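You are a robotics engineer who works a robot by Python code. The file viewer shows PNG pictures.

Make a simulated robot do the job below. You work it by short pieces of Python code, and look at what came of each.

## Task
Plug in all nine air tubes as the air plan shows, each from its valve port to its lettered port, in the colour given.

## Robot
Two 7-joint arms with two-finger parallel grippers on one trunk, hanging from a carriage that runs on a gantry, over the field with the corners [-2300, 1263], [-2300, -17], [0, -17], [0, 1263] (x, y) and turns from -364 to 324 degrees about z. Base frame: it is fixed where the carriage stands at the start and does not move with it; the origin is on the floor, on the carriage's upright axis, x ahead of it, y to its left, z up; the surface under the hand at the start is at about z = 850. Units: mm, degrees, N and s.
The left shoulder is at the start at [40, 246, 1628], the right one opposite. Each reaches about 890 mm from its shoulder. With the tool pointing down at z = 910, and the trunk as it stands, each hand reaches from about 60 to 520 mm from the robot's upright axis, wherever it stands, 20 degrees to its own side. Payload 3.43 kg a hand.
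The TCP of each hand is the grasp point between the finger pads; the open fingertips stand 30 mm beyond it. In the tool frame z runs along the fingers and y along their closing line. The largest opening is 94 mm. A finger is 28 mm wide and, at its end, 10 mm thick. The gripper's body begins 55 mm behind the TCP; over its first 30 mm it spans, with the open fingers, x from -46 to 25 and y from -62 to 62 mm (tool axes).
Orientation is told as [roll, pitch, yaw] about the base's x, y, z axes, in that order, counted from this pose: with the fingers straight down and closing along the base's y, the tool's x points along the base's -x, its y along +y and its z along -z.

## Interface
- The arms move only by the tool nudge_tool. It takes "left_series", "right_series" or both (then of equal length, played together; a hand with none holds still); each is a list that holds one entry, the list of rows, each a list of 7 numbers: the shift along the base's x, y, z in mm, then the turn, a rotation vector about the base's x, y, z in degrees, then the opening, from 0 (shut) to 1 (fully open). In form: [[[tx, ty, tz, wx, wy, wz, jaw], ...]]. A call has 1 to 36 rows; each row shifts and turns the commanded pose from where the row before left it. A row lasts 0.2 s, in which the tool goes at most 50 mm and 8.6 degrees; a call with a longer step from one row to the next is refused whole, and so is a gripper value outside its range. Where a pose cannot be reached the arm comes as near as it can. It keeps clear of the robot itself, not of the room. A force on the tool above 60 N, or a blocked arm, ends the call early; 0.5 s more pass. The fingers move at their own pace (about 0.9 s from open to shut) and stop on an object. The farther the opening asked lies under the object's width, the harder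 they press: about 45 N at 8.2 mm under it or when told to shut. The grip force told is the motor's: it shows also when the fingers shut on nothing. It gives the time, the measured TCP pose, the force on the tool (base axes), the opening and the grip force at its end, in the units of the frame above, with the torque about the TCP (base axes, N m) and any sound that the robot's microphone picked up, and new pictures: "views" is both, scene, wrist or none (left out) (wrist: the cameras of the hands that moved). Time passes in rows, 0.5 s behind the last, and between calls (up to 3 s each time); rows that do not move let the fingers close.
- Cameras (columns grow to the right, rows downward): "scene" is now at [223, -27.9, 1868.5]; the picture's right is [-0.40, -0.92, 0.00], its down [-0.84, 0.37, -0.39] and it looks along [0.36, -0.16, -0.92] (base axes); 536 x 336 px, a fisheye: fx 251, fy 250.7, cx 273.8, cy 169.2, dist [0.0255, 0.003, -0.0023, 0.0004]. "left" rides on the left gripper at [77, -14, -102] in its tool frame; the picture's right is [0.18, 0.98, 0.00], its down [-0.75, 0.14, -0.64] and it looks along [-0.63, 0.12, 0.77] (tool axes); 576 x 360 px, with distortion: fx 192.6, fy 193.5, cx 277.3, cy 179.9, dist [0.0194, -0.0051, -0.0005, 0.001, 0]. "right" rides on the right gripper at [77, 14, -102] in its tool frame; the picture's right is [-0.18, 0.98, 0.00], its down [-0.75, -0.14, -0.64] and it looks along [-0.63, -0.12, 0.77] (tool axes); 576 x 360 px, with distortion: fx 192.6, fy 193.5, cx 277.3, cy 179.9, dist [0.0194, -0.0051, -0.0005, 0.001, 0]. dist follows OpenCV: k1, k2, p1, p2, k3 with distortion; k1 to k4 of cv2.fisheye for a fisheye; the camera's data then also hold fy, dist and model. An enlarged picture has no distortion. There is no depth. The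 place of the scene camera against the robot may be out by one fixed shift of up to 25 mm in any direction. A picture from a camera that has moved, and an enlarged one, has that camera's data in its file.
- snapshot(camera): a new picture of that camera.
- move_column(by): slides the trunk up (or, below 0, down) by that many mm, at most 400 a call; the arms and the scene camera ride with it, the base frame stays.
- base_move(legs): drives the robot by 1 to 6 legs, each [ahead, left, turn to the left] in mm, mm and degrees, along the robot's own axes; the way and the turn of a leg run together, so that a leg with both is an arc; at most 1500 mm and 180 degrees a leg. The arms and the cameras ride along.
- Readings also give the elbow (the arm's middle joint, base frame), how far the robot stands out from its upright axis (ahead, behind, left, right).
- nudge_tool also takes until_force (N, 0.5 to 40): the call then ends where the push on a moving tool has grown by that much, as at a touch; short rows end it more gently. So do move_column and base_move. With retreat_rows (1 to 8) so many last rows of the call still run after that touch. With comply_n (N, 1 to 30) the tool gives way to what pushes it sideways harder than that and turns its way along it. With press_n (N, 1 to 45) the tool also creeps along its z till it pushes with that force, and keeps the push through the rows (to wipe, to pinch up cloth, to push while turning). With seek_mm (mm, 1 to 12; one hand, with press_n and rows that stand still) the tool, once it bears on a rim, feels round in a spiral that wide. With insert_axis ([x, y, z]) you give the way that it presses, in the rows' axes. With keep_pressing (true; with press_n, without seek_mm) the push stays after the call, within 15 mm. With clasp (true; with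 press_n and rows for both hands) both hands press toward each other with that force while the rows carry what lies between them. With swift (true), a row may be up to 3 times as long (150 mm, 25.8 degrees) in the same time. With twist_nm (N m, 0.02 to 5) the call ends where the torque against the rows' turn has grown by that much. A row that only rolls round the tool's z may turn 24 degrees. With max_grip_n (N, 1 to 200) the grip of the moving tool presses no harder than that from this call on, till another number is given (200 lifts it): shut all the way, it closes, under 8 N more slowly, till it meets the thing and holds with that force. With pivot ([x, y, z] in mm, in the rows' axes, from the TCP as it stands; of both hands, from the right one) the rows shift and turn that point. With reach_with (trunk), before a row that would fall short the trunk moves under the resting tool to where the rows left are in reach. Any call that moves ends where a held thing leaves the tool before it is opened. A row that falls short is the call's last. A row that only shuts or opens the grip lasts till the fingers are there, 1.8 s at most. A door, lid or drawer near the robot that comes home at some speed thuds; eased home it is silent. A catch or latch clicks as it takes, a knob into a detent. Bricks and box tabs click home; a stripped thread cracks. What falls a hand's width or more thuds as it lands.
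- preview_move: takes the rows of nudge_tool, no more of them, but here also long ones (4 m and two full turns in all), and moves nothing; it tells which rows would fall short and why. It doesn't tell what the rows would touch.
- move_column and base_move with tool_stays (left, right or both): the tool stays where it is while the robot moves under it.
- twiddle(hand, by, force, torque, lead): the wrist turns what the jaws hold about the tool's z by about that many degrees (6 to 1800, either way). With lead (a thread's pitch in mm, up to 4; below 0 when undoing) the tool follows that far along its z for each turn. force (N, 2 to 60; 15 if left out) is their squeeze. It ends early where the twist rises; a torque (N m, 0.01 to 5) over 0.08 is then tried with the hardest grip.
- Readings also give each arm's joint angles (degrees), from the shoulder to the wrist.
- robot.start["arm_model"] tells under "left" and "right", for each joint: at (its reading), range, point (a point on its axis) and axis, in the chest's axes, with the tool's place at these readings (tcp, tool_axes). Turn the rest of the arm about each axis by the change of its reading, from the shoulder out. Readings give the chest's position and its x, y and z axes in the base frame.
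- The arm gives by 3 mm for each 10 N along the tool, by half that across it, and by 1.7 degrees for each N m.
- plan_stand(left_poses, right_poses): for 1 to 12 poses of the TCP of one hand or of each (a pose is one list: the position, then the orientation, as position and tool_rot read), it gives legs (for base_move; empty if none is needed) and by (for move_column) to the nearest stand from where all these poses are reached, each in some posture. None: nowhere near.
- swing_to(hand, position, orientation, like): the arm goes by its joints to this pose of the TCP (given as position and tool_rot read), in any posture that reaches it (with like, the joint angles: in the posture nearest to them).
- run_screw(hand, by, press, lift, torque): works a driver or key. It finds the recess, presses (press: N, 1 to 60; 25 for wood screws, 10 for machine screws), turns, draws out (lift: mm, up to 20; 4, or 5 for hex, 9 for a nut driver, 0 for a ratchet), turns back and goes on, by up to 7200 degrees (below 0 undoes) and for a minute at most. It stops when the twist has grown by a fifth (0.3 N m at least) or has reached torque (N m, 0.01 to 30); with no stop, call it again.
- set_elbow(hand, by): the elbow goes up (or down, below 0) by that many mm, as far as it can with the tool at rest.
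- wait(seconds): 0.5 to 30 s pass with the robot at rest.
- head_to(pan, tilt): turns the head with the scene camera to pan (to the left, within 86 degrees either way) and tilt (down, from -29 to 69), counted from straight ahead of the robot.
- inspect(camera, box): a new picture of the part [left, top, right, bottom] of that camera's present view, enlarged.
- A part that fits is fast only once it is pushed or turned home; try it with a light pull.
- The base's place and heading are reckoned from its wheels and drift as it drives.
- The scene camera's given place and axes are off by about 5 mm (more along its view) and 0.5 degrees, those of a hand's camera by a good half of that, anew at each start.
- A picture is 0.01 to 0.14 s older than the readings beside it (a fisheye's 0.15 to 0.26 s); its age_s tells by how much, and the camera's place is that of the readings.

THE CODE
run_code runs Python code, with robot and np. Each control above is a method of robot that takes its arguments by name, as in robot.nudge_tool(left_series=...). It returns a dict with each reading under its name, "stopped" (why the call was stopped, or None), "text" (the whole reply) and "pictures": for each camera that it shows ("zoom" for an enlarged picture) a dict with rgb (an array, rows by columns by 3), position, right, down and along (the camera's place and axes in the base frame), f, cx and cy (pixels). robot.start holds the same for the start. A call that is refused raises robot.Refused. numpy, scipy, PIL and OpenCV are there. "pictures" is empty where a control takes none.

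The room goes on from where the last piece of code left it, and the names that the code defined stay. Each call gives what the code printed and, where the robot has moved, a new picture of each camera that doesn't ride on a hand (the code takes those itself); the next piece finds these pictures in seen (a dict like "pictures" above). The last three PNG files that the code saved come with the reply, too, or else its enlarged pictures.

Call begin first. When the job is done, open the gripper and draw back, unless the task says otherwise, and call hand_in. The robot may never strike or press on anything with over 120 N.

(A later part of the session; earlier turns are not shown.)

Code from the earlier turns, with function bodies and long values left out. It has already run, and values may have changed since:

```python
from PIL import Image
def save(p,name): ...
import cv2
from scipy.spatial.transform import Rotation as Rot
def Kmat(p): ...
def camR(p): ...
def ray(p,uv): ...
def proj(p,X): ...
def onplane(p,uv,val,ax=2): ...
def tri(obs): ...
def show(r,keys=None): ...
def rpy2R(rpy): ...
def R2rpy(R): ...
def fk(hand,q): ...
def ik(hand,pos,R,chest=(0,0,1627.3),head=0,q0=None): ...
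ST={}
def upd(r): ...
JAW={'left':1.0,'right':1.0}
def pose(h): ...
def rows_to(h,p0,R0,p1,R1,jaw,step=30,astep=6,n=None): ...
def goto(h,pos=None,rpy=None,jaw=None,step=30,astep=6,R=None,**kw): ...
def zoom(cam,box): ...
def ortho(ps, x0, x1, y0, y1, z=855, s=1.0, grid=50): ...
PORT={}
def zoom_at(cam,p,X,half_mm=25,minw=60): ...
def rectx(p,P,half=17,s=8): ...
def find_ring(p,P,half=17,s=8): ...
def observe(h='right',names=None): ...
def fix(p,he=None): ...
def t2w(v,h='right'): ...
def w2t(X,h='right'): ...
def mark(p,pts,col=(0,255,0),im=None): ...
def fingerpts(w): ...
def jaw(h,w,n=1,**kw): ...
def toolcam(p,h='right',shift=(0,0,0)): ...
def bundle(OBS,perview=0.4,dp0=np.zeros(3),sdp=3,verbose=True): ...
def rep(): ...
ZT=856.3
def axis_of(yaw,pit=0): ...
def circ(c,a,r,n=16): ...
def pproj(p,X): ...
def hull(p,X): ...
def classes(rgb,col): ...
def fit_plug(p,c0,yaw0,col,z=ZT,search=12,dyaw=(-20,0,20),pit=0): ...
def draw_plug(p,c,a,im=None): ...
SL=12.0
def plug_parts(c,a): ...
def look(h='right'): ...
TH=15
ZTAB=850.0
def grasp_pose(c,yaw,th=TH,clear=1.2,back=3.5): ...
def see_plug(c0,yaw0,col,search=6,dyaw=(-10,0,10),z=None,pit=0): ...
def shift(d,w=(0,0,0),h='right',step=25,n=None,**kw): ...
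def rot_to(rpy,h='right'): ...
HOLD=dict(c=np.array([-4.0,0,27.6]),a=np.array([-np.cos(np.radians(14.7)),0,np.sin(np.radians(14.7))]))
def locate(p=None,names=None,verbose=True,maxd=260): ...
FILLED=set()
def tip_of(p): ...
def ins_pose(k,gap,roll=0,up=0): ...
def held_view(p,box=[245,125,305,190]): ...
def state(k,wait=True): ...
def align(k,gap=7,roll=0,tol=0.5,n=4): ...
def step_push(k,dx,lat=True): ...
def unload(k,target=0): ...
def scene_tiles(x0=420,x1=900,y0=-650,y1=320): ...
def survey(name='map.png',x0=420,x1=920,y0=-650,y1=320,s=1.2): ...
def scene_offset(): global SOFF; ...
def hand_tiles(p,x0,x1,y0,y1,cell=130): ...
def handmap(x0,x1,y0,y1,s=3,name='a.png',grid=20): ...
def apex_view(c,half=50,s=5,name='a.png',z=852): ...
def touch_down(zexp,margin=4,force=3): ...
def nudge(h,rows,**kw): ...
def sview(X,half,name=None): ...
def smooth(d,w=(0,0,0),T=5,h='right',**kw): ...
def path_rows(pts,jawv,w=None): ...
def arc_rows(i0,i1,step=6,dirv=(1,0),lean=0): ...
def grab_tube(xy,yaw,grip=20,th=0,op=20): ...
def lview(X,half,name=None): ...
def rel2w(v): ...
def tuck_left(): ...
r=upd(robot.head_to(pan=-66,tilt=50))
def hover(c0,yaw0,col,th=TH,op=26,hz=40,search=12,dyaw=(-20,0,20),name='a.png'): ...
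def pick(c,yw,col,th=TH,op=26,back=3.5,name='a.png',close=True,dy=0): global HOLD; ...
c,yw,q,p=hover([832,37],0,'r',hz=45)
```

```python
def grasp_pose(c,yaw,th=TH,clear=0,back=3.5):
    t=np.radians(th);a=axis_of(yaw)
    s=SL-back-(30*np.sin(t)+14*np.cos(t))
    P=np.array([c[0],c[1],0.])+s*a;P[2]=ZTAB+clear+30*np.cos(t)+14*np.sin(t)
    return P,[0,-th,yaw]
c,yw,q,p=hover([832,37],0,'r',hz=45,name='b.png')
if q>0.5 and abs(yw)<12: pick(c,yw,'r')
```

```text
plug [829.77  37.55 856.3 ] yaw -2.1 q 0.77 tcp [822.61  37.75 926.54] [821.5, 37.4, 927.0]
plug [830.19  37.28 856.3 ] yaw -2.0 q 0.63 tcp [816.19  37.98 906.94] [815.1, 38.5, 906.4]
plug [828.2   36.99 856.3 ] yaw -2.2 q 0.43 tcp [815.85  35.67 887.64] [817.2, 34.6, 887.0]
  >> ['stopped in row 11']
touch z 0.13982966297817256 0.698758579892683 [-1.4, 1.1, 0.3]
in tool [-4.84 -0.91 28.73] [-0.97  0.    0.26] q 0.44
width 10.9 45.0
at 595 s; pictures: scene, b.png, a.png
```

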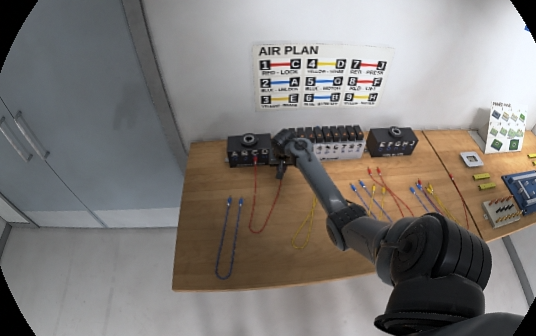

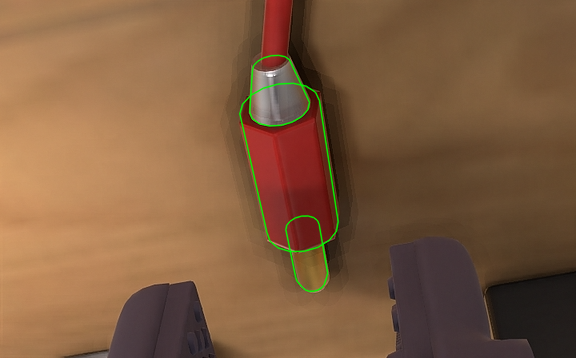

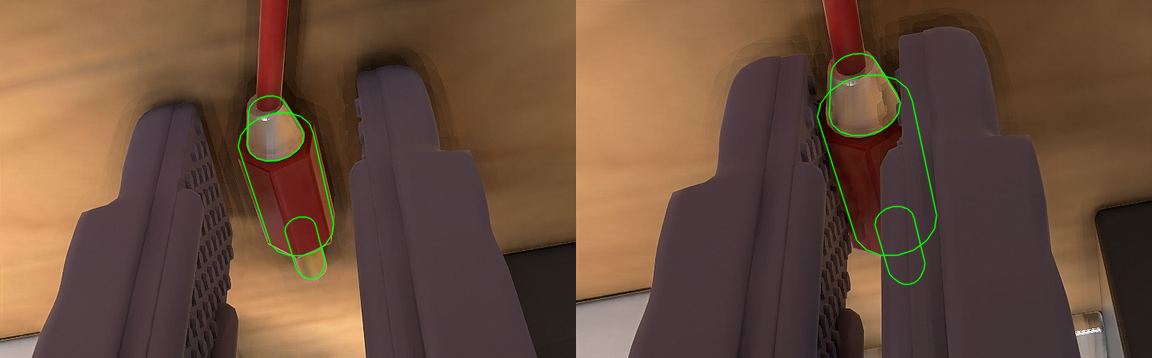

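```python
def carry(k,roll=0,up=25,gap=22,T=None):
    P,R=ins_pose(k,gap,roll,up);P0,R0_=pose('right')
    if P0[2]<P[2]-5:
        smooth([min(0,P[0]-P0[0]),0,P[2]-P0[2]],T=2);P0,R0_=pose('right')
    w=Rot.from_matrix(R@R0_.T).as_rotvec(degrees=True);d=P-P0
    smooth(d,w,T=T or float(np.clip(max(np.linalg.norm(d)/50,np.linalg.norm(w)/10),1.6,7.2)))
def approach(k,roll=0,gap=7):
    P,R=ins_pose(k,14,roll);P0,R0_=pose('right')
    r=shift(P-P0,Rot.from_matrix(R@R0_.T).as_rotvec(degrees=True),step=5,until_force=6)
    if r['stopped']: print('!! touched on the way down',ST['right_contact_force']);return None
    return align(k,gap,roll,tol=0.6,n=3)
def enter(k):
    for i in range(4):
        r=shift([19,0,0],step=1,until_force=6);p,e=state(k)
        if e[0]>4: return True
        F=np.array(ST['right_contact_force']);l=F[1:]
        if not r['stopped']: continue
        if np.linalg.norm(l)<0.8: print('!! flat contact');return False
        l=l/np.linalg.norm(l)*1.2;shift([-1.5,l[0],l[1]])
    return False
def pushstep(k,dx,ff=0.22,meas=True):
    F=np.array(ST['right_contact_force']);d=np.array([dx,0,dx*ff]);d[1:]+=np.clip(F[1:]*0.25,-1.2,1.2)
    r=nudge('right',[[*map(float,d/3),0,0,0,JAW['right']]]*3+[[0,0,0,0,0,0,JAW['right']]]*3)
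    p,x=locate(verbose=False);t,a=tip_of(p);e=t-PORT[k]
    print('  tip',np.round(e,1),'F',ST['right_contact_force'],'w',ST['right_grip_width'])
    return e,('snap' in r['text']),r
def home(k,fmax=38):
    snap=False
    for i in range(16):
        Fx=-ST['right_contact_force'][0]
        e,s,r=pushstep(k,4 if Fx<15 and not snap else 2.2);snap|=s
        Fx=-ST['right_contact_force'][0]
        if 'out of reach' in r['text'] or r['stopped']: print('!! cut');break
        if (snap and Fx>27) or Fx>fmax: break
    return snap
def relax(k,target):
    for i in range(6):
        F=np.array(ST['right_contact_force'])
        if abs(F[0]-target)<2.2 and (target>0 or np.linalg.norm(F[1:])<4): break
        e,s,r=pushstep(k,float(np.clip((F[0]-target)*0.45,-7,7)))
        if e[0]<9: print('!! came out');return False
    return True
def release(k,op=19,name='a.png',roll=0):
    jaw('right',op);print('open',ST['right_grip_width'],ST['right_contact_force'])
    z=zoom('right',[225,115,335,205])
    R=pose('right')[1];smooth(-R[:,2]*50+[-6,0,0],T=2);FILLED.add(k)
    if name: save(z,name)
def plug_in(k,roll=0,name='a.png'):
    p=approach(k,roll)
    if p is None or not enter(k): Image.fromarray(held_view(look())[0]).save(name);return False
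    if not home(k): print('!! no snap');Image.fromarray(held_view(look())[0]).save(name);return False
    if not(relax(k,7) and relax(k,0)): return False
    release(k,name=name);return True
carry('1');print(plug_in('1'))
```

```text
align 0 [ 6.62  2.4  -1.66] [ 0.09  0.03 -0.27] corr [0.23 0.36 1.06]
 align 1 [ 0.35 -1.19  1.11] [ 0.15  0.03 -0.31] corr [ 1.5  -0.93 -0.01]
 align 2 [-0.9   0.04 -0.27] [ 0.05  0.13 -0.19] corr [ 0.39 -0.26  0.84]
  >> ['stopped in row 16']
tip [ 5.04  0.21 -0.97] F [0.0, 3.1, -5.0] T [0.06, 0.18, 0.11] w 10.9
  tip [ 7.2  0.2 -1.3] F [-3.3, 1.4, -2.7] w 10.9
  tip [ 9.2  0.1 -1.4] F [-7.0, 1.4, -0.6] w 10.9
  tip [10.8  0.5 -1.1] F [-11.5, 0.9, -1.7] w 10.9
  >> ['heard: snap']
  tip [14.9  0.2 -1.3] F [-11.1, -0.7, -1.8] w 10.9
  tip [15.  -0.1 -1.2] F [-15.4, 0.5, 0.0] w 10.9
  tip [15.1 -0.2 -1.1] F [-23.5, -1.9, 3.4] w 10.9
  tip [15.  -0.4 -1.2] F [-27.2, 1.4, 3.5] w 10.9
  tip [14.9  0.1 -1.3] F [-10.1, -0.6, -2.9] w 10.9
  tip [15.  -0.2 -1.1] F [2.3, -1.4, -7.0] w 10.9
  tip [14.9  0.2 -1.1] F [9.3, -0.6, -6.8] w 10.9
  tip [14.8  0.3 -1.2] F [5.7, -0.6, -2.7] w 10.9
  tip [14.8  0.3 -1.3] F [-3.5, 0.0, 1.2] w 10.9
  tip [15.1  0.4 -0.9] F [4.1, -0.4, -0.8] w 10.9
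  tip [14.7 -0.3 -1.3] F [-2.0, 1.0, 2.5] w 10.9
open 18.9 [0.8, -0.7, 0.1]
True
at 628 s; pictures: scene, a.png
```

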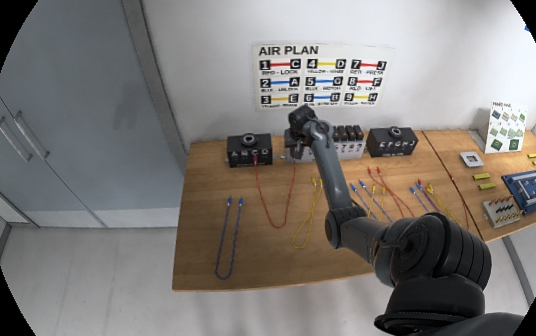

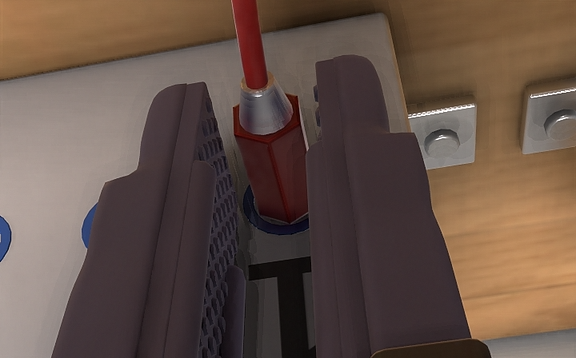

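```python
c,yw,q,p=hover([764,-86],8,'y',hz=50,name='b.png',search=6,op=21)
if q>0.5: ok=pick(c,yw,'y',op=21,dy=1.0)
```

```text
plug [761.22 -84.42 856.3 ] yaw 9.2 q 0.44 tcp [753.34 -89.04 935.02] [753.5, -89.0, 933.5]
at 630 s; pictures: scene, b.png
```

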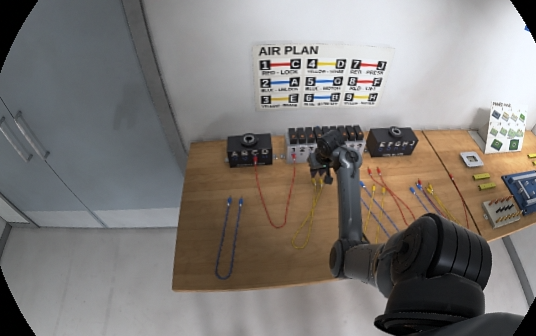

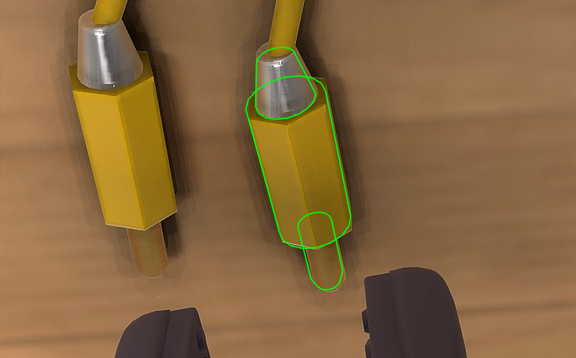

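```python
def classes(rgb,col):
    f=cv2.GaussianBlur(rgb,(0,0),1).astype(np.float32);R,G,B=f[...,0],f[...,1],f[...,2];S=R+G+B+15
    sg=lambda x:1/(1+np.exp(-np.clip(x,-30,30)))
    if col=='r': s=sg(((R-1.8*G)/S)/0.03)
    if col=='b': s=sg(((B-1.2*R)/S)/0.03)
    if col=='y': s=sg(((G-1.95*B)/S)/0.02)*sg((G/(R+5)-0.62)/0.02)
    mx=f.max(-1);mn=f.min(-1);g=sg((0.26-(mx-mn)/(mx+5))/0.04)*sg((mx-75)/8)
    return s,g
def place(xy,yaw,op=24,lift=45):
    th=np.degrees(np.arctan2(HOLD['a'][2],-HOLD['a'][0]));R=rpy2R([0,-th,yaw])
    P=np.array([xy[0],xy[1],ZT])-R@HOLD['c'];P0,R0_=pose('right')
    if P0[2]<P[2]+lift-5: smooth([0,0,P[2]+lift-P0[2]],T=1.6);P0,R0_=pose('right')
    d=P+[0,0,lift]-P0;w=Rot.from_matrix(R@R0_.T).as_rotvec(degrees=True)
    smooth(d,w,T=float(np.clip(max(np.linalg.norm(d)/50,np.linalg.norm(w)/10),1.6,7.2)))
    shift([0,0,-lift+5],step=6,until_force=5)
    if not ST['stopped']: shift([0,0,-8],step=0.8,until_force=3)
    jaw('right',op);smooth([0,0,50],T=1.6)
c,yw,q,p,im=see_plug(c,yw,'y')
ok=pick(c,yw,'y',op=21,dy=1.0)
if ok and 9<ST['right_grip_width']<14:
    place([790,-175],-15);handmap(680,860,-260,-20,name='b.png',s=2.5)
```

```text
plug [761.08 -84.32 856.3 ] yaw 8.9 q 0.80 tcp [753.34 -89.04 935.02] [753.5, -89.0, 933.5]
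plug [759.85 -83.78 856.3 ] yaw 9.0 q 0.59 tcp [747.79 -84.15 906.24] [746.9, -84.5, 906.0]
plug [758.61 -85.51 856.3 ] yaw 8.6 q 0.40 tcp [747.82 -85.31 888.42] [748.4, -85.4, 889.6]
  >> ['stopped in row 11']
touch z 0.09679541952812087 -0.301241420107317 [0.0, -0.1, 1.1]
in tool [-7.59 -1.54 29.55] [-0.96 -0.02  0.26] q 0.38
width 10.7 45.1
  >> ['stopped in row 8']
at 650 s; pictures: scene, a.png, b.png
```

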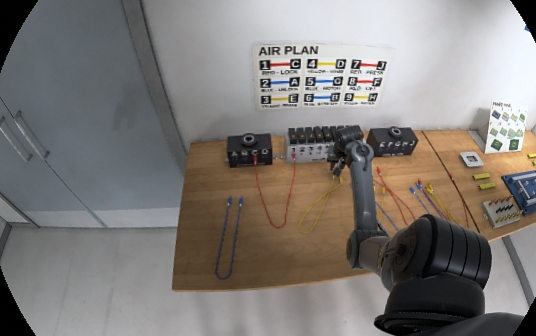

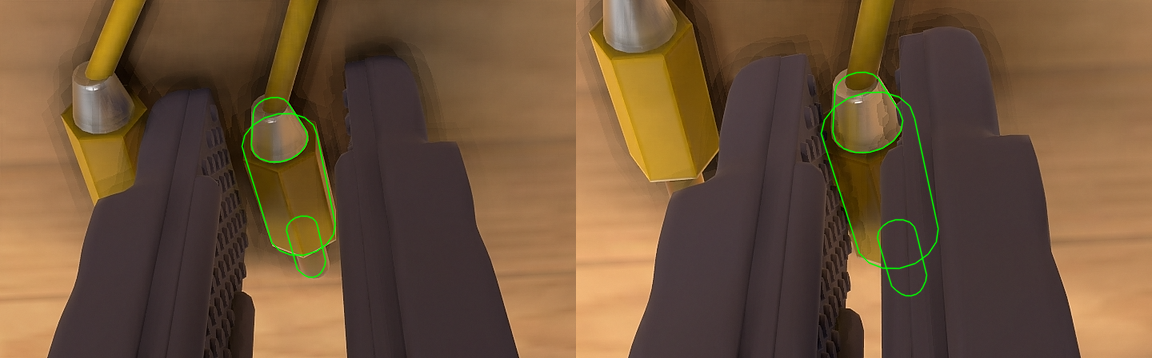

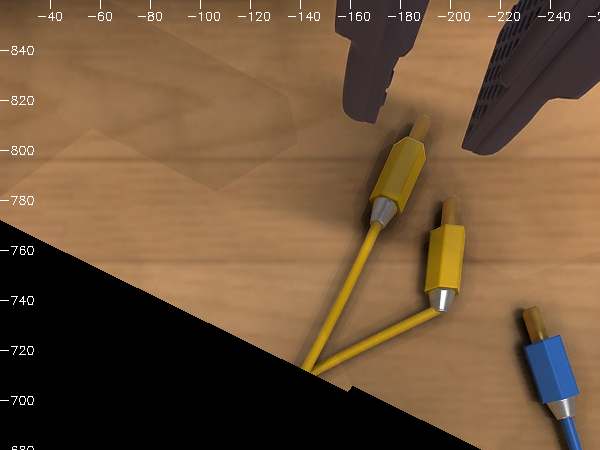

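```python
r=goto('right',[790,-380,990],[0,-20,0]);show(ST,['right_p','right_j'])
scene_offset()
survey('a.png',x0=380,x1=900,y0=-330,y1=300,s=1.4)
```

```text
stopped None; right_position [792.0, -377.0, 990.2]; right_joint angles [1.4, 37.4, 103.5, 64.7, -41.8, -84.6, 0.7]; 
['2', '3', '4', '5', '6', '7', '8', '9', 'A', 'B', 'D'] [  8.36 -10.43   3.15]
at 652 s; pictures: scene, a.png
```

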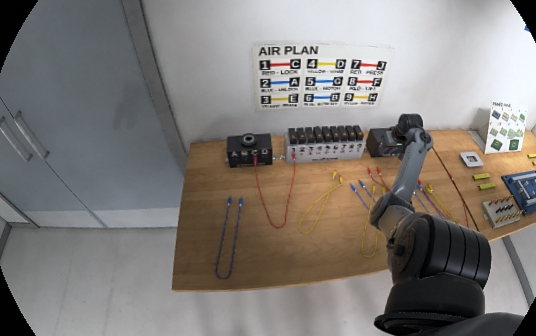

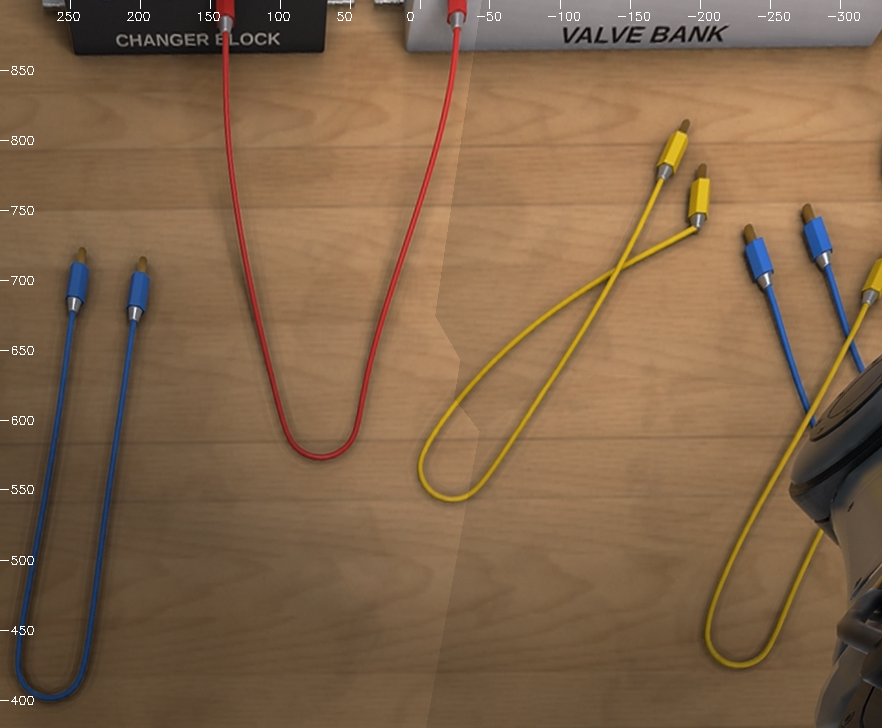

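```python
r=goto('right',[760,-200,975],[0,-15,0])
c,yw,q,p=hover([757,-198],-7,'y',hz=50,name='b.png',search=6,op=21)
if q>0.5:
    ok=pick(c,yw,'y',op=21,name='c.png')
    if ok and 9<ST['right_grip_width']<14:
        carry('4');save(zoom('right',[150,20,420,215]),'a.png')
```

```text
plug [ 753.73 -196.13  856.3 ] yaw -5.6 q 0.78 tcp [ 745.77 -196.27  931.17] [745.0, -198.0, 931.7]
plug [ 755.09 -198.46  856.3 ] yaw -5.7 q 0.59 tcp [ 741.43 -196.1   907.76] [741.4, -194.5, 907.3]
plug [ 755.06 -197.33  856.3 ] yaw -5.9 q 0.23 tcp [ 743.23 -195.4   887.87] [742.1, -195.7, 886.0]
  >> ['stopped in row 11']
touch z 0.6162308096525067 0.19875857989268297 [-0.5, 0.7, 0.0]
in tool [-6.78  2.   29.25] [-0.96 -0.05  0.26] q 0.18
width 12.2 44.6
at 669 s; pictures: scene, b.png, c.png, a.png
```

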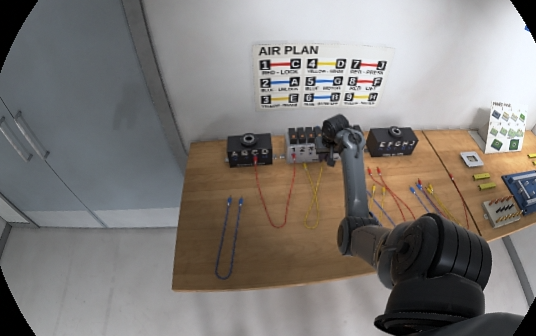

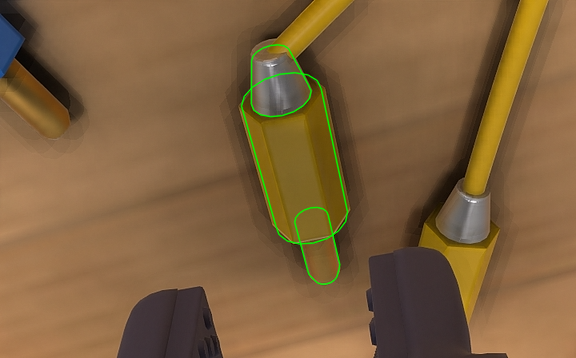

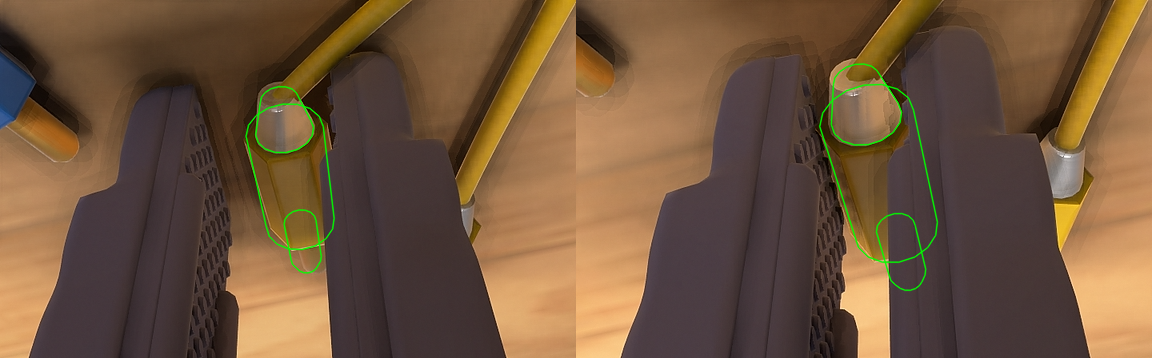

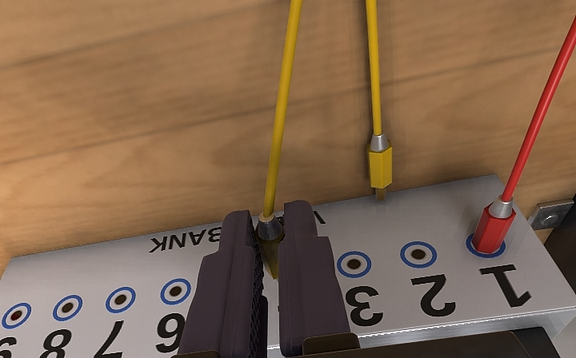

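```python
Image.fromarray(held_view(look())[0]).save('c.png')
print(plug_in('4'))
handmap(720,880,-180,60,name='b.png',s=2.5)
```

```text
align 0 [ 4.7  -0.54 -0.43] [-0.11  0.12 -0.02] corr [-0.54 -0.35  1.51]
 align 1 [-0.48 -0.22 -0.61] [-0.1   0.15 -0.03] corr [0.48 0.73 2.21]
 align 2 [-0.37  0.67 -0.48] [-0.1   0.13 -0.1 ] corr [1.5  0.68 0.44]
  >> ['stopped in row 19']
tip [ 8.77  0.12 -0.48] F [-0.2, -1.5, 1.0] T [-0.02, -0.01, -0.1] w 12.2
  tip [ 9.2  0.  -0.5] F [-6.3, 0.3, 0.5] w 12.2
  tip [13.   0.1 -0.5] F [-8.6, -1.9, 2.1] w 12.2
  >> ['heard: snap']
  tip [14.9  0.1 -0.8] F [-11.3, -1.7, -0.6] w 12.2
  tip [15.1  0.6 -0.6] F [-15.8, -0.2, 3.4] w 12.2
  tip [15.   0.9 -0.9] F [-20.7, 1.3, 2.0] w 12.2
  tip [14.7  0.2 -1.5] F [-24.5, 0.1, 2.7] w 12.2
  tip [15.7  0.1 -1.5] F [-28.7, 1.2, 4.8] w 12.2
  tip [15.5  0.3 -1.4] F [-8.5, -3.5, -7.9] w 12.2
  tip [15.5 -0.  -0.6] F [1.8, 0.3, -7.1] w 12.2
  tip [15.4  0.7 -0.2] F [6.0, 1.7, -6.3] w 12.2
  tip [15.5  0.5 -0.1] F [-1.8, -0.1, -1.4] w 12.2
open 19.5 [-0.7, -0.6, -0.1]
True
at 697 s; pictures: scene, c.png, a.png, b.png
```

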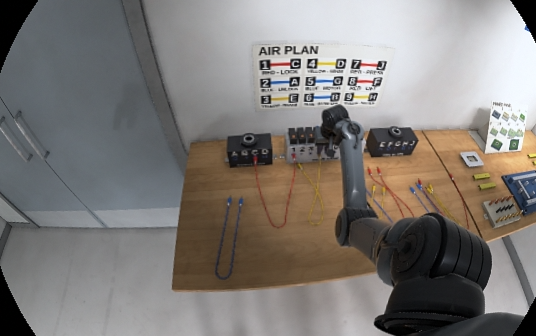

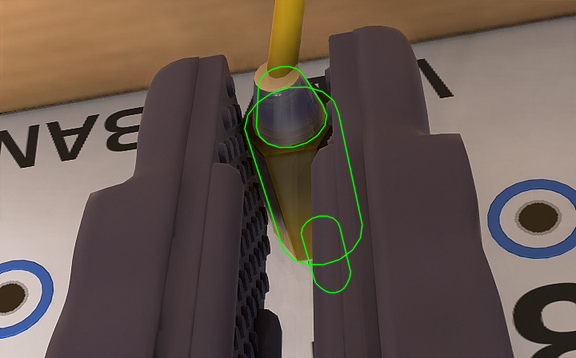

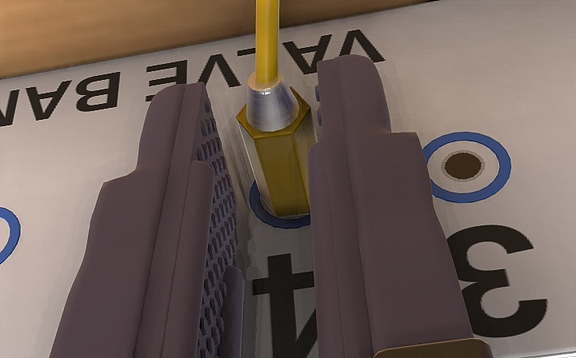

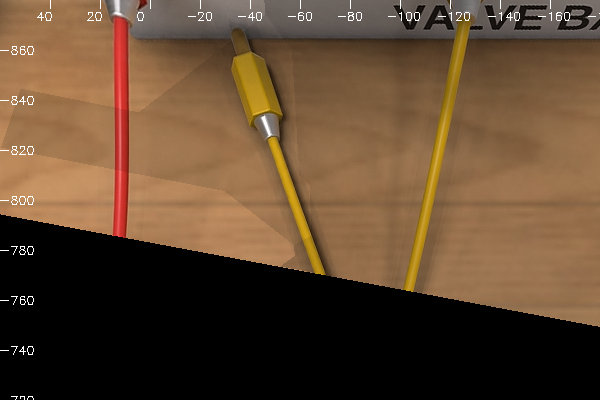

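```python
def pick(c,yw,col,th=TH,op=26,back=3.5,name='a.png',close=True,dy=0,dyaw=0,beh=0,lift=(0,0,12)):
    global HOLD
    def gp(c,yw):
        P,rp=grasp_pose(c,yw+dyaw,th,clear=0,back=back);a=axis_of(yw+dyaw)
        return P+dy*np.array([-a[1],a[0],0]),rp,np.array([0,0,1.])-beh*a
    P,rp,u=gp(c,yw)
    goto('right',P+24*u,rp,jaw=op/94,step=6,until_force=5)
    if ST['stopped']: print('!! touched early',ST['right_position'],ST['right_contact_force']);save(zoom('right',[205,90,345,205]),name);return False
    upd(robot.wait(seconds=0.5))
    c2,yw2,q,p,im=see_plug(c,yw,col,search=0,dyaw=(0,))
    if q>0.3 and np.linalg.norm(c2-c)<6 and abs(yw2-yw)<10: c,yw=c2,yw2
    else: print('!! poor fit, keeping earlier estimate')
    P,rp,u=gp(c,yw);d=P+24*u-p['tcp']
    shift([d[0],d[1],0],rot_to(rp));shift(-18*u+[0,0,d[2]],step=5,until_force=5)
    if ST['stopped']: print('!! touched early',ST['right_position'],ST['right_contact_force']);save(zoom('right',[215,110,335,205]),name);return False
    c2,yw2,q,p,im=see_plug(c,yw,col,search=0,dyaw=(0,))
    if q>0.2 and np.linalg.norm(c2-c)<6: c=c2
    P,rp,u=gp(c,yw);d=P-p['tcp']
    if np.hypot(d[0],d[1])>1.0: shift([d[0],d[1],0],step=3)
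    r=shift([0,0,-11],step=0.7,until_force=3)
    p=look();print('touch z %.1f %.1f'%(p['tcp'][2]-P[2],ST['right_position'][2]-P[2]),ST['right_contact_force'])
    if not r['stopped'] or (p['tcp'][2]+ST['right_position'][2])/2-P[2]>2.3:
        print('!! odd touch');save(zoom('right',[215,110,335,205]),name);return False
    R=rpy2R(ST['right_tool_rot']);low=min((R@np.array([x_,0,30]))[2] for x_ in(-14,14))
    dz=(ZTAB-low+0.2)-p['tcp'][2]
    zz=fix(zoom_at('right',p,c,32));zz['position']=zz['position']+[0,0,dz]
    c2,yw2,q=fit_plug(zz,c,yw,col,search=0,dyaw=(0,))
    ct=(c2-(p['tcp']+[0,0,dz]))@R;a=axis_of(yw2)@R;print('in tool',ct,a,'q %.2f'%q)
    tha=np.arctan2(a[2],-a[0])
    HOLD=dict(c=np.array([ct[0],0.4,ct[2]]),a=np.array([-np.cos(tha),0,np.sin(tha)]))
    im1=draw_plug(zz,c2,axis_of(yw2))
    if close:
        if abs(ct[1])>1.5 and dy==0: shift(R@np.array([0,ct[1],0])*[1,1,0])
        r=jaw('right',0,max_grip_n=200);shift(lift,step=4);print('width',ST['right_grip_width'],ST['right_finger_force'])
        im2,_=held_view(look());Image.fromarray(np.hstack([im1,im2])).save(name)
    else: Image.fromarray(im1).save(name)
    return True
def hover(c0,yaw0,col,th=TH,op=26,hz=40,search=12,dyaw=(-20,0,20),name='a.png',beh=0,tyaw=None):
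    tyaw=yaw0 if tyaw is None else tyaw
    P,rp=grasp_pose(c0,tyaw,th,clear=0);P=P+[0,0,hz]-beh*hz*axis_of(tyaw)
    goto('right',P,rp,jaw=op/94,step=20);upd(robot.wait(seconds=0.5))
    c,yw,q,p,im=see_plug(c0,yaw0,col,search=search,dyaw=dyaw)
    if name: Image.fromarray(im).save(name)
    return c,yw,q,p
c,yw,q,p=hover([844,-42],18,'y',th=22,op=24,hz=70,beh=0.6,tyaw=10,name='b.png',search=6)
save(zoom('right',[170,60,400,215]),'a.png')
```

```text
plug [842.32 -42.13 856.3 ] yaw 19.7 q 0.75 tcp [789.17 -51.51 951.07] [788.9, -50.1, 950.9]
at 699 s; pictures: scene, b.png, a.png
```

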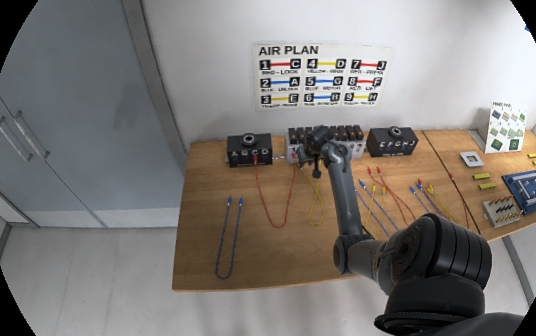

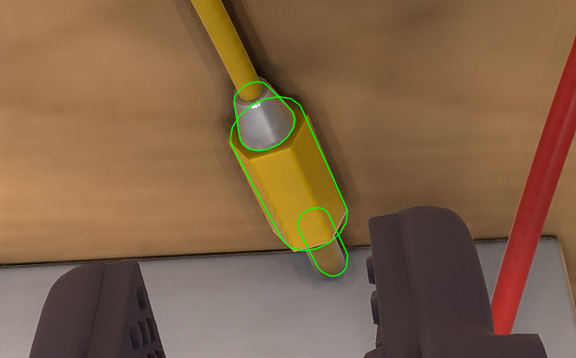

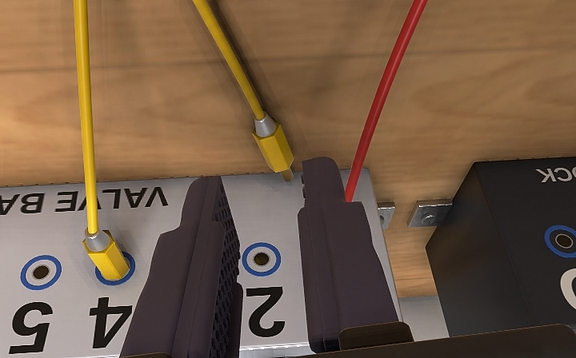

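```python
ok=pick(c,yw,'y',th=22,op=24,back=2.5,dyaw=-7,beh=0.6,lift=(-16,-6,6),name='c.png')
if ok and 9<ST['right_grip_width']<14:
    smooth([-30,-8,20],T=1.6);smooth([0,0,75],T=2.4)
    P,R=ins_pose('D',45,0,50);P0,R0_=pose('right')
    smooth(P-P0,Rot.from_matrix(R@R0_.T).as_rotvec(degrees=True),T=5);upd(robot.wait(seconds=1))
    sview([680,0,870],190,'a.png');Image.fromarray(held_view(look())[0]).save('b.png')
```

```text
plug [841.63 -40.81 856.3 ] yaw 19.4 q 0.67 tcp [812.61 -49.9  908.75] [813.3, -51.1, 909.0]
plug [842.47 -41.36 856.3 ] yaw 19.5 q 0.32 tcp [824.57 -44.38 888.75] [823.7, -44.6, 890.1]
  >> ['stopped in row 11']
touch z 0.3 0.5 [-0.1, -0.7, -0.1]
in tool [-4.76  0.75 30.8 ] [-0.92  0.12  0.36] q 0.22
width 12.3 44.8
at 720 s; pictures: scene, c.png, a.png, b.png
```

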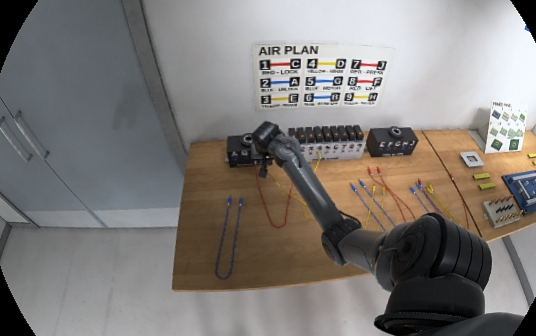

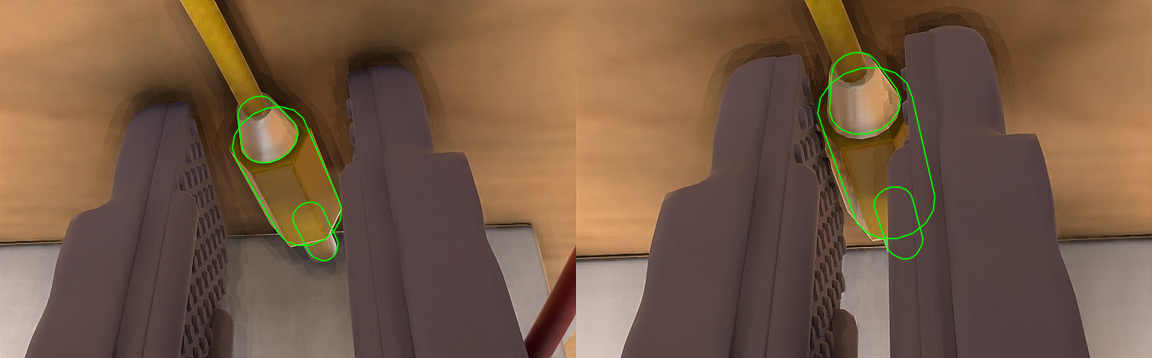

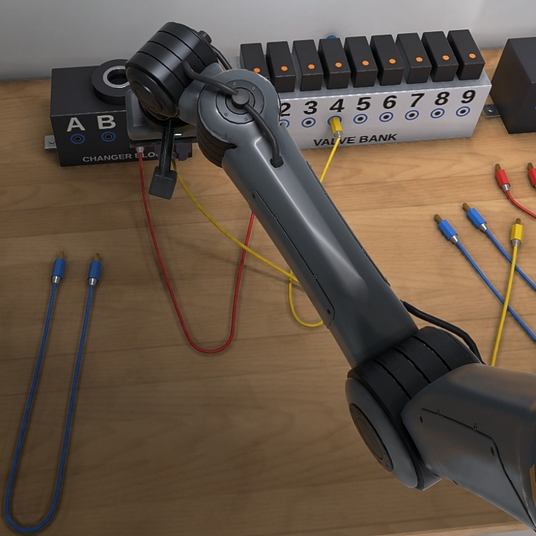

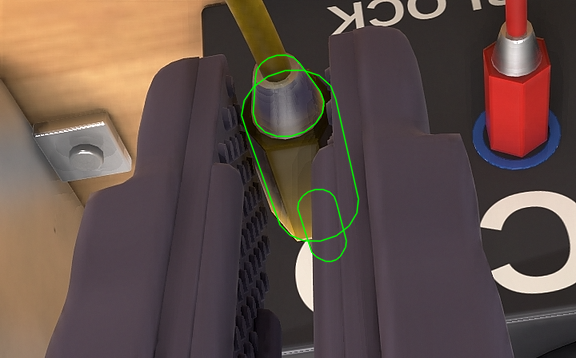

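```python
smooth([-60,30,60],T=3);show(ST,['right_p','right_j'])
r=upd(robot.move_column(by=130));upd(robot.wait(seconds=2))
sview([680,-20,920],190,'a.png')
```

```text
stopped None; right_position [720.3, 129.2, 1042.8]; right_joint angles [13.2, 15.7, 32.6, 100.8, -19.6, -101.5, 45.4];
at 728 s; pictures: scene, a.png
```

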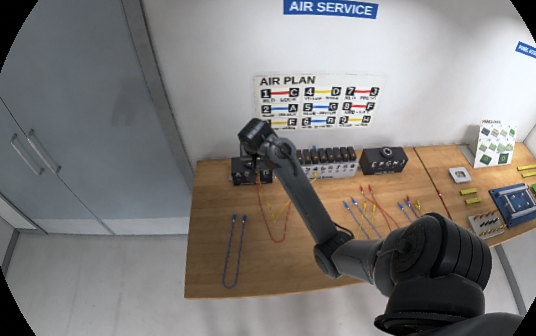

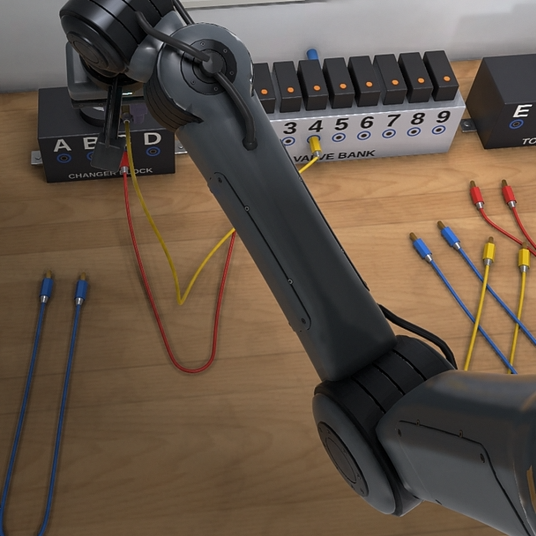

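```python
r=upd(robot.move_column(by=-130))
smooth([-10,-25,-70],T=3);sview([680,-20,880],190,'b.png')
carry('D');Image.fromarray(held_view(look())[0]).save('c.png')
print(plug_in('D'))
```

```text
align 0 [ 7.58 -0.12 -2.73] [-0.01 -0.3   0.03] corr [0.53 0.75 0.49]
 align 1 [-0.46 -0.43 -0.02] [-0.09 -0.28  0.12] corr [ 0.86 -0.65  0.95]
  >> ['stopped in row 13']
tip [ 1.36  0.03 -0.07] F [-4.3, -1.9, 2.4] T [-0.03, -0.02, -0.07] w 12.3
  >> ['stopped in row 11']
tip [ 7.8  -0.    0.33] F [-4.4, 0.3, 2.7] T [0.04, 0.06, 0.04] w 12.3
  tip [ 8.7 -0.2  0.2] F [-9.7, 0.9, 2.6] w 12.3
  tip [ 9.7 -0.   0.4] F [-12.5, -1.4, 2.6] w 12.3
  >> ['heard: snap']
  tip [13.6 -0.2  0.4] F [-11.9, -2.1, 0.0] w 12.3
  tip [13.5 -0.2  0.3] F [-15.6, 0.8, -0.9] w 12.3
  tip [13.8 -0.2  0.4] F [-20.3, -1.9, 1.1] w 12.3
  tip [13.3 -0.2 -1. ] F [-25.0, -1.4, 1.5] w 12.3
  tip [13.7 -0.5 -0.7] F [-26.9, -0.6, 1.7] w 12.3
  tip [14.2  0.1 -1.2] F [-27.2, 0.7, 0.2] w 12.3
  tip [14.2 -0.2 -1. ] F [-19.2, 0.4, -0.9] w 12.3
  tip [14.8 -0.2  0.9] F [-1.1, 2.1, -7.2] w 12.3
  tip [14.1 -0.3  1. ] F [2.2, -0.2, -5.5] w 12.3
  tip [14.  -0.4  1. ] F [4.9, 0.5, -3.4] w 12.3
  tip [14.1 -0.2  1. ] F [3.0, 2.2, -2.6] w 12.3
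  tip [14.2  0.1  1. ] F [-4.0, -0.2, 2.7] w 12.3
  tip [14.2  0.   0.9] F [3.4, -0.5, -0.5] w 12.3
  tip [14.3  0.   1.1] F [0.2, -2.0, 1.0] w 12.3
open 19.3 [-0.2, -0.2, 0.1]
True
at 769 s; pictures: scene, b.png, c.png, a.png
```

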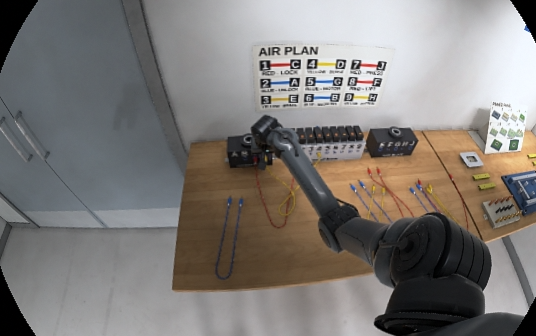

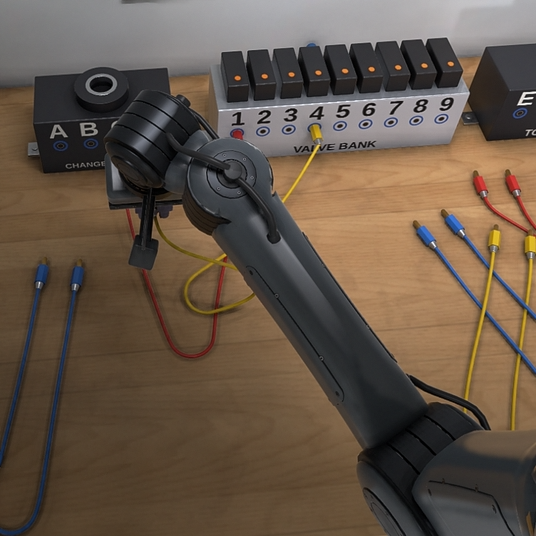

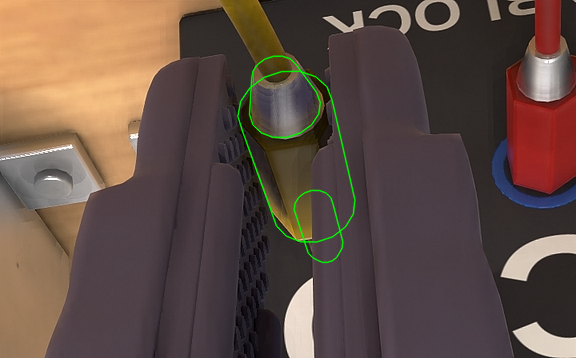

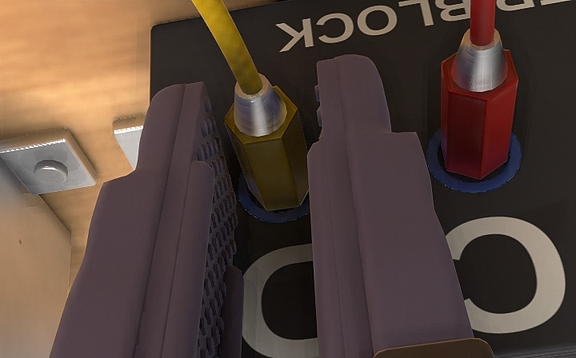

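```python
def home(k,fmax=36):
    snap=False
    for i in range(16):
        Fx=-ST['right_contact_force'][0]
        e,s,r=pushstep(k,4 if Fx<15 and not snap else 2.5);snap|=s
        Fx=-ST['right_contact_force'][0]
        if 'out of reach' in r['text'] or r['stopped']: print('!! cut');break
        if (snap and Fx>19) or Fx>fmax: break
    return snap
def relax(k,target):
    for i in range(6):
        F=np.array(ST['right_contact_force'])
        if abs(F[0]-target)<(2.2 if target else 3.6) and (target>0 or np.linalg.norm(F[1:])<4): break
        e,s,r=pushstep(k,float(np.clip((F[0]-target)*0.38,-7,7)),ff=0.15)
        if e[0]<9: print('!! came out');return False
    return True
r=goto('right',[790,250,1000],[0,-20,0]);show(ST,['right_p','right_j'])
survey('a.png',x0=380,x1=900,y0=-480,y1=200,s=1.4)
```

```text
stopped None; right_position [791.3, 251.8, 1000.2]; right_joint angles [33.2, 24.8, 11.4, 63.1, -11.9, -85.8, 51.3];
at 771 s; pictures: scene, a.png
```

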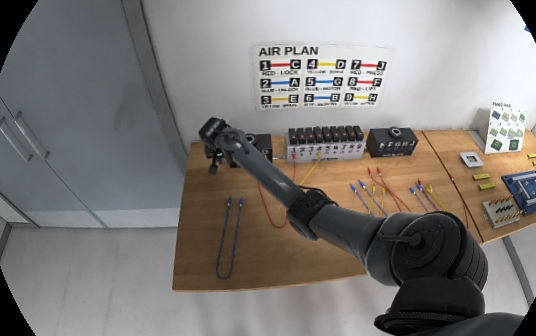

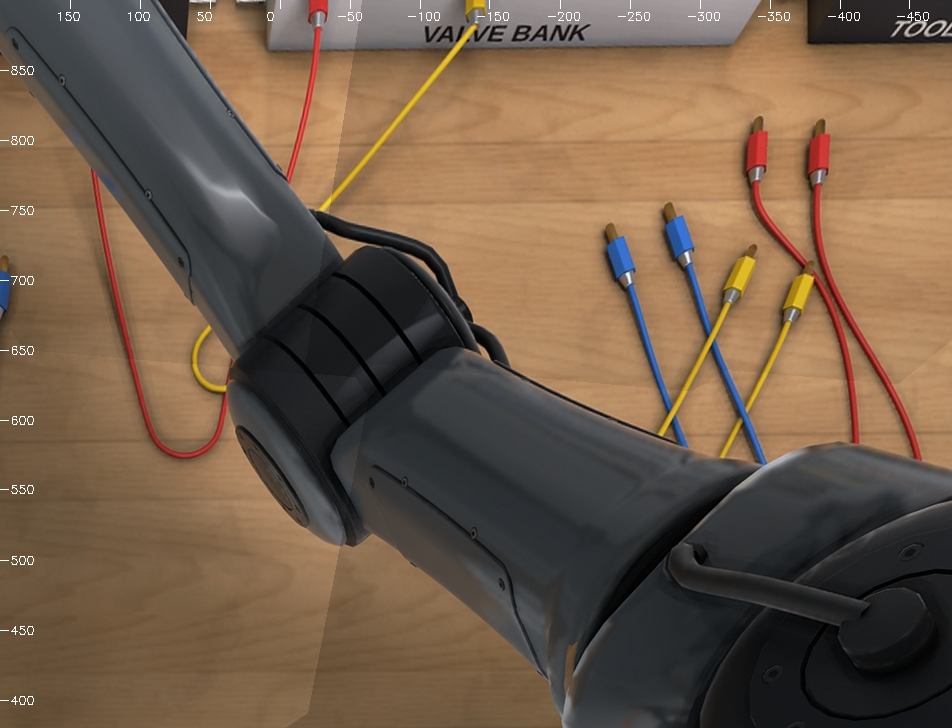

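```python
r=goto('right',[760,-100,990],[0,-20,0]);r=goto('right',[730,-280,960],[0,-15,15]);show(ST,['right_p','right_j'])
c,yw,q,p=hover([727,-281],18,'b',hz=45,name='b.png',search=6,op=24)
if q>0.5:
    ok=pick(c,yw,'b',op=24,name='c.png')
    if ok and 9<ST['right_grip_width']<14:
        smooth([60,25,30],T=2.4);carry('6',up=10,gap=30);show(ST,['right_p','right_j']);save(zoom('right',[120,0,450,215]),'a.png')
```

```text
stopped None; right_position [732.6, -280.9, 961.8]; right_joint angles [13.1, 22.9, 102.5, 83.2, -48.0, -96.7, -9.9]; 
plug [ 726.25 -281.24  856.3 ] yaw 19.1 q 0.83 tcp [ 714.41 -284.59  925.37] [713.4, -284.7, 925.3]
plug [ 727.11 -280.76  856.3 ] yaw 18.9 q 0.76 tcp [ 716.45 -284.    906.39] [715.1, -285.7, 905.9]
plug [ 725.7  -282.62  856.3 ] yaw 19.0 q 0.55 tcp [ 713.88 -287.08  887.79] [712.4, -286.8, 887.8]
  >> ['stopped in row 12']
touch z -1.0 0.9 [0.1, -0.2, 0.7]
in tool [-7.28  0.12 29.39] [-0.97 -0.    0.26] q 0.58
width 12.3 45.3
stopped None; right_position [799.2, -195.3, 942.7]; right_joint angles [8.5, 24.3, 77.9, 75.8, -27.6, -86.9, 9.3];
at 792 s; pictures: scene, b.png, c.png, a.png
```

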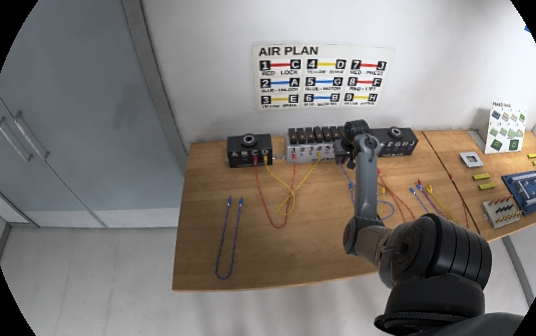

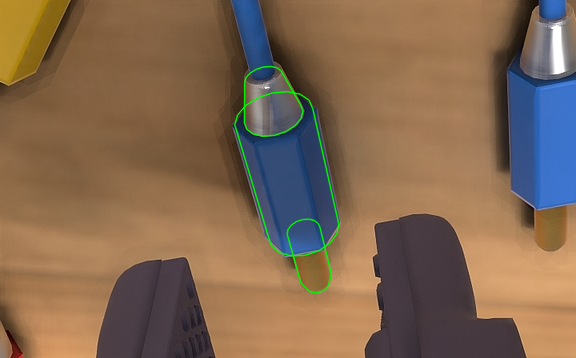

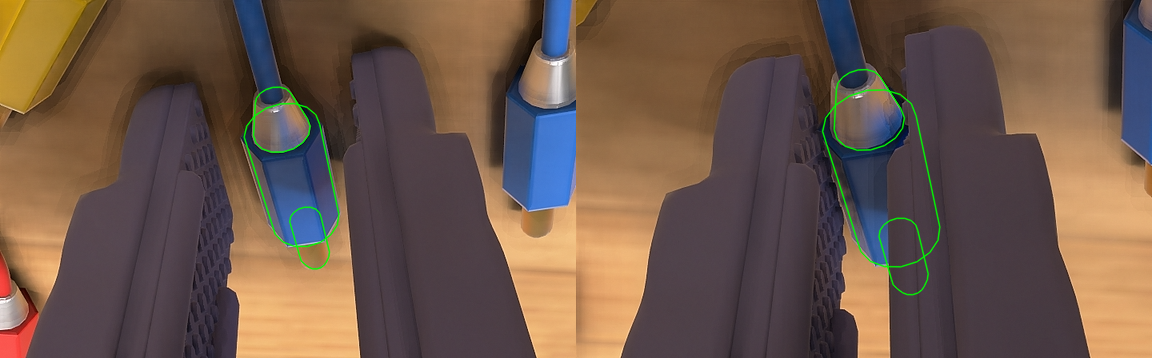

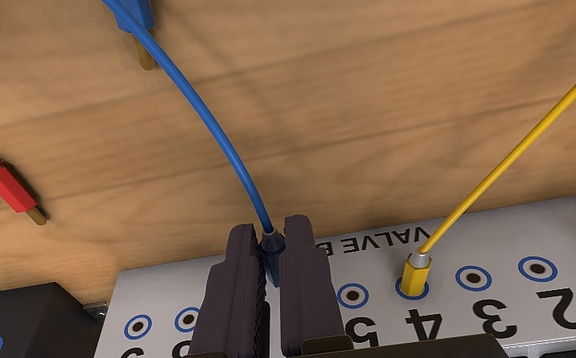

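```python
HOLD['c'][1]=0.0
print(plug_in('6'))
r=goto('right',[790,0,1000],[0,-20,0]);r=goto('right',[770,-60,1000],[0,-20,0])
r=goto('right',[700,-260,990],[0,-12,0],jaw=1.0);show(ST,['right_p','right_j'])
handmap(560,860,-440,-140,name='b.png',s=2.5)
```

```text
align 0 [6.6  0.56 0.2 ] [-0.32 -0.18 -0.17] corr [ 1.17 -0.34  0.04]
 align 1 [-0.35 -1.77 -0.38] [ 0.24 -0.15 -0.24] corr [0.76 0.13 1.22]
 align 2 [0.45 0.45 0.21] [ 0.2  -0.21 -0.22] corr [ 0.66 -0.81 -1.02]
  >> ['stopped in row 19']
tip [ 8.6  -0.76 -0.97] F [-2.6, -0.6, 0.4] T [0.03, 0.02, 0.03] w 12.3
  tip [ 9.1 -0.1 -1.2] F [-8.7, 0.1, 1.6] w 12.3
  >> ['heard: snap']
  tip [12.7  0.3 -1.2] F [-8.1, -1.2, -0.3] w 12.3
  tip [14.4 -0.3 -0.7] F [-9.0, -1.8, -1.3] w 12.3
  tip [14.5  0.1 -0.7] F [-13.6, -0.5, 1.7] w 12.3
  tip [14.3 -0.3 -1.1] F [-21.8, -0.1, 5.5] w 12.3
  tip [14.3 -0.2 -0.9] F [-5.9, -1.1, -2.8] w 12.3
  tip [14.1 -0.1 -0.3] F [4.5, -0.8, -6.2] w 12.3
  tip [14.3  0.2 -0. ] F [5.5, 1.0, -5.2] w 12.3
  tip [14.3  0.2 -0.1] F [-0.2, 0.4, -0.2] w 12.3
open 19.4 [0.2, 1.0, 0.0]
True
stopped None; right_position [703.5, -258.5, 989.1]; right_joint angles [5.1, 14.9, 83.7, 98.0, 6.0, -102.3, -28.5];
at 823 s; pictures: scene, a.png, b.png
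```

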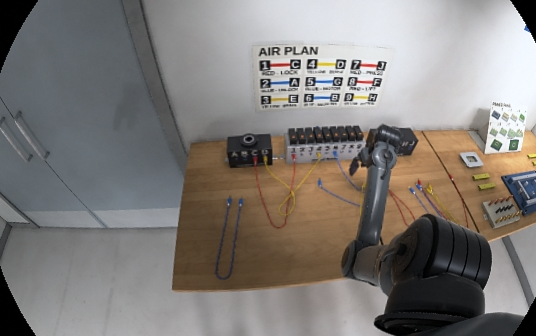

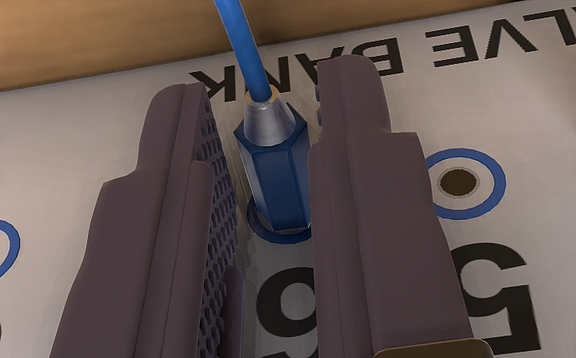

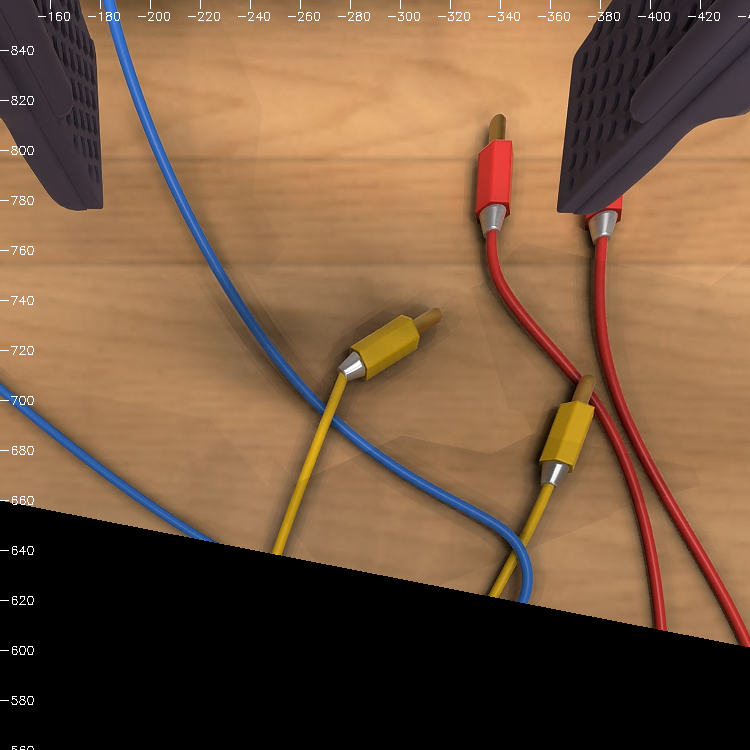

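```python
r=goto('right',[700,-140,975],[0,-15,25],jaw=60/94);show(ST,['right_p','right_j'])
handmap(640,820,-200,-30,name='a.png',s=3)
```

```text
stopped None; right_position [698.3, -138.2, 975.8]; right_joint angles [11.6, 5.4, 77.0, 104.4, -1.9, -100.8, -40.2];
at 825 s; pictures: scene, a.png
```

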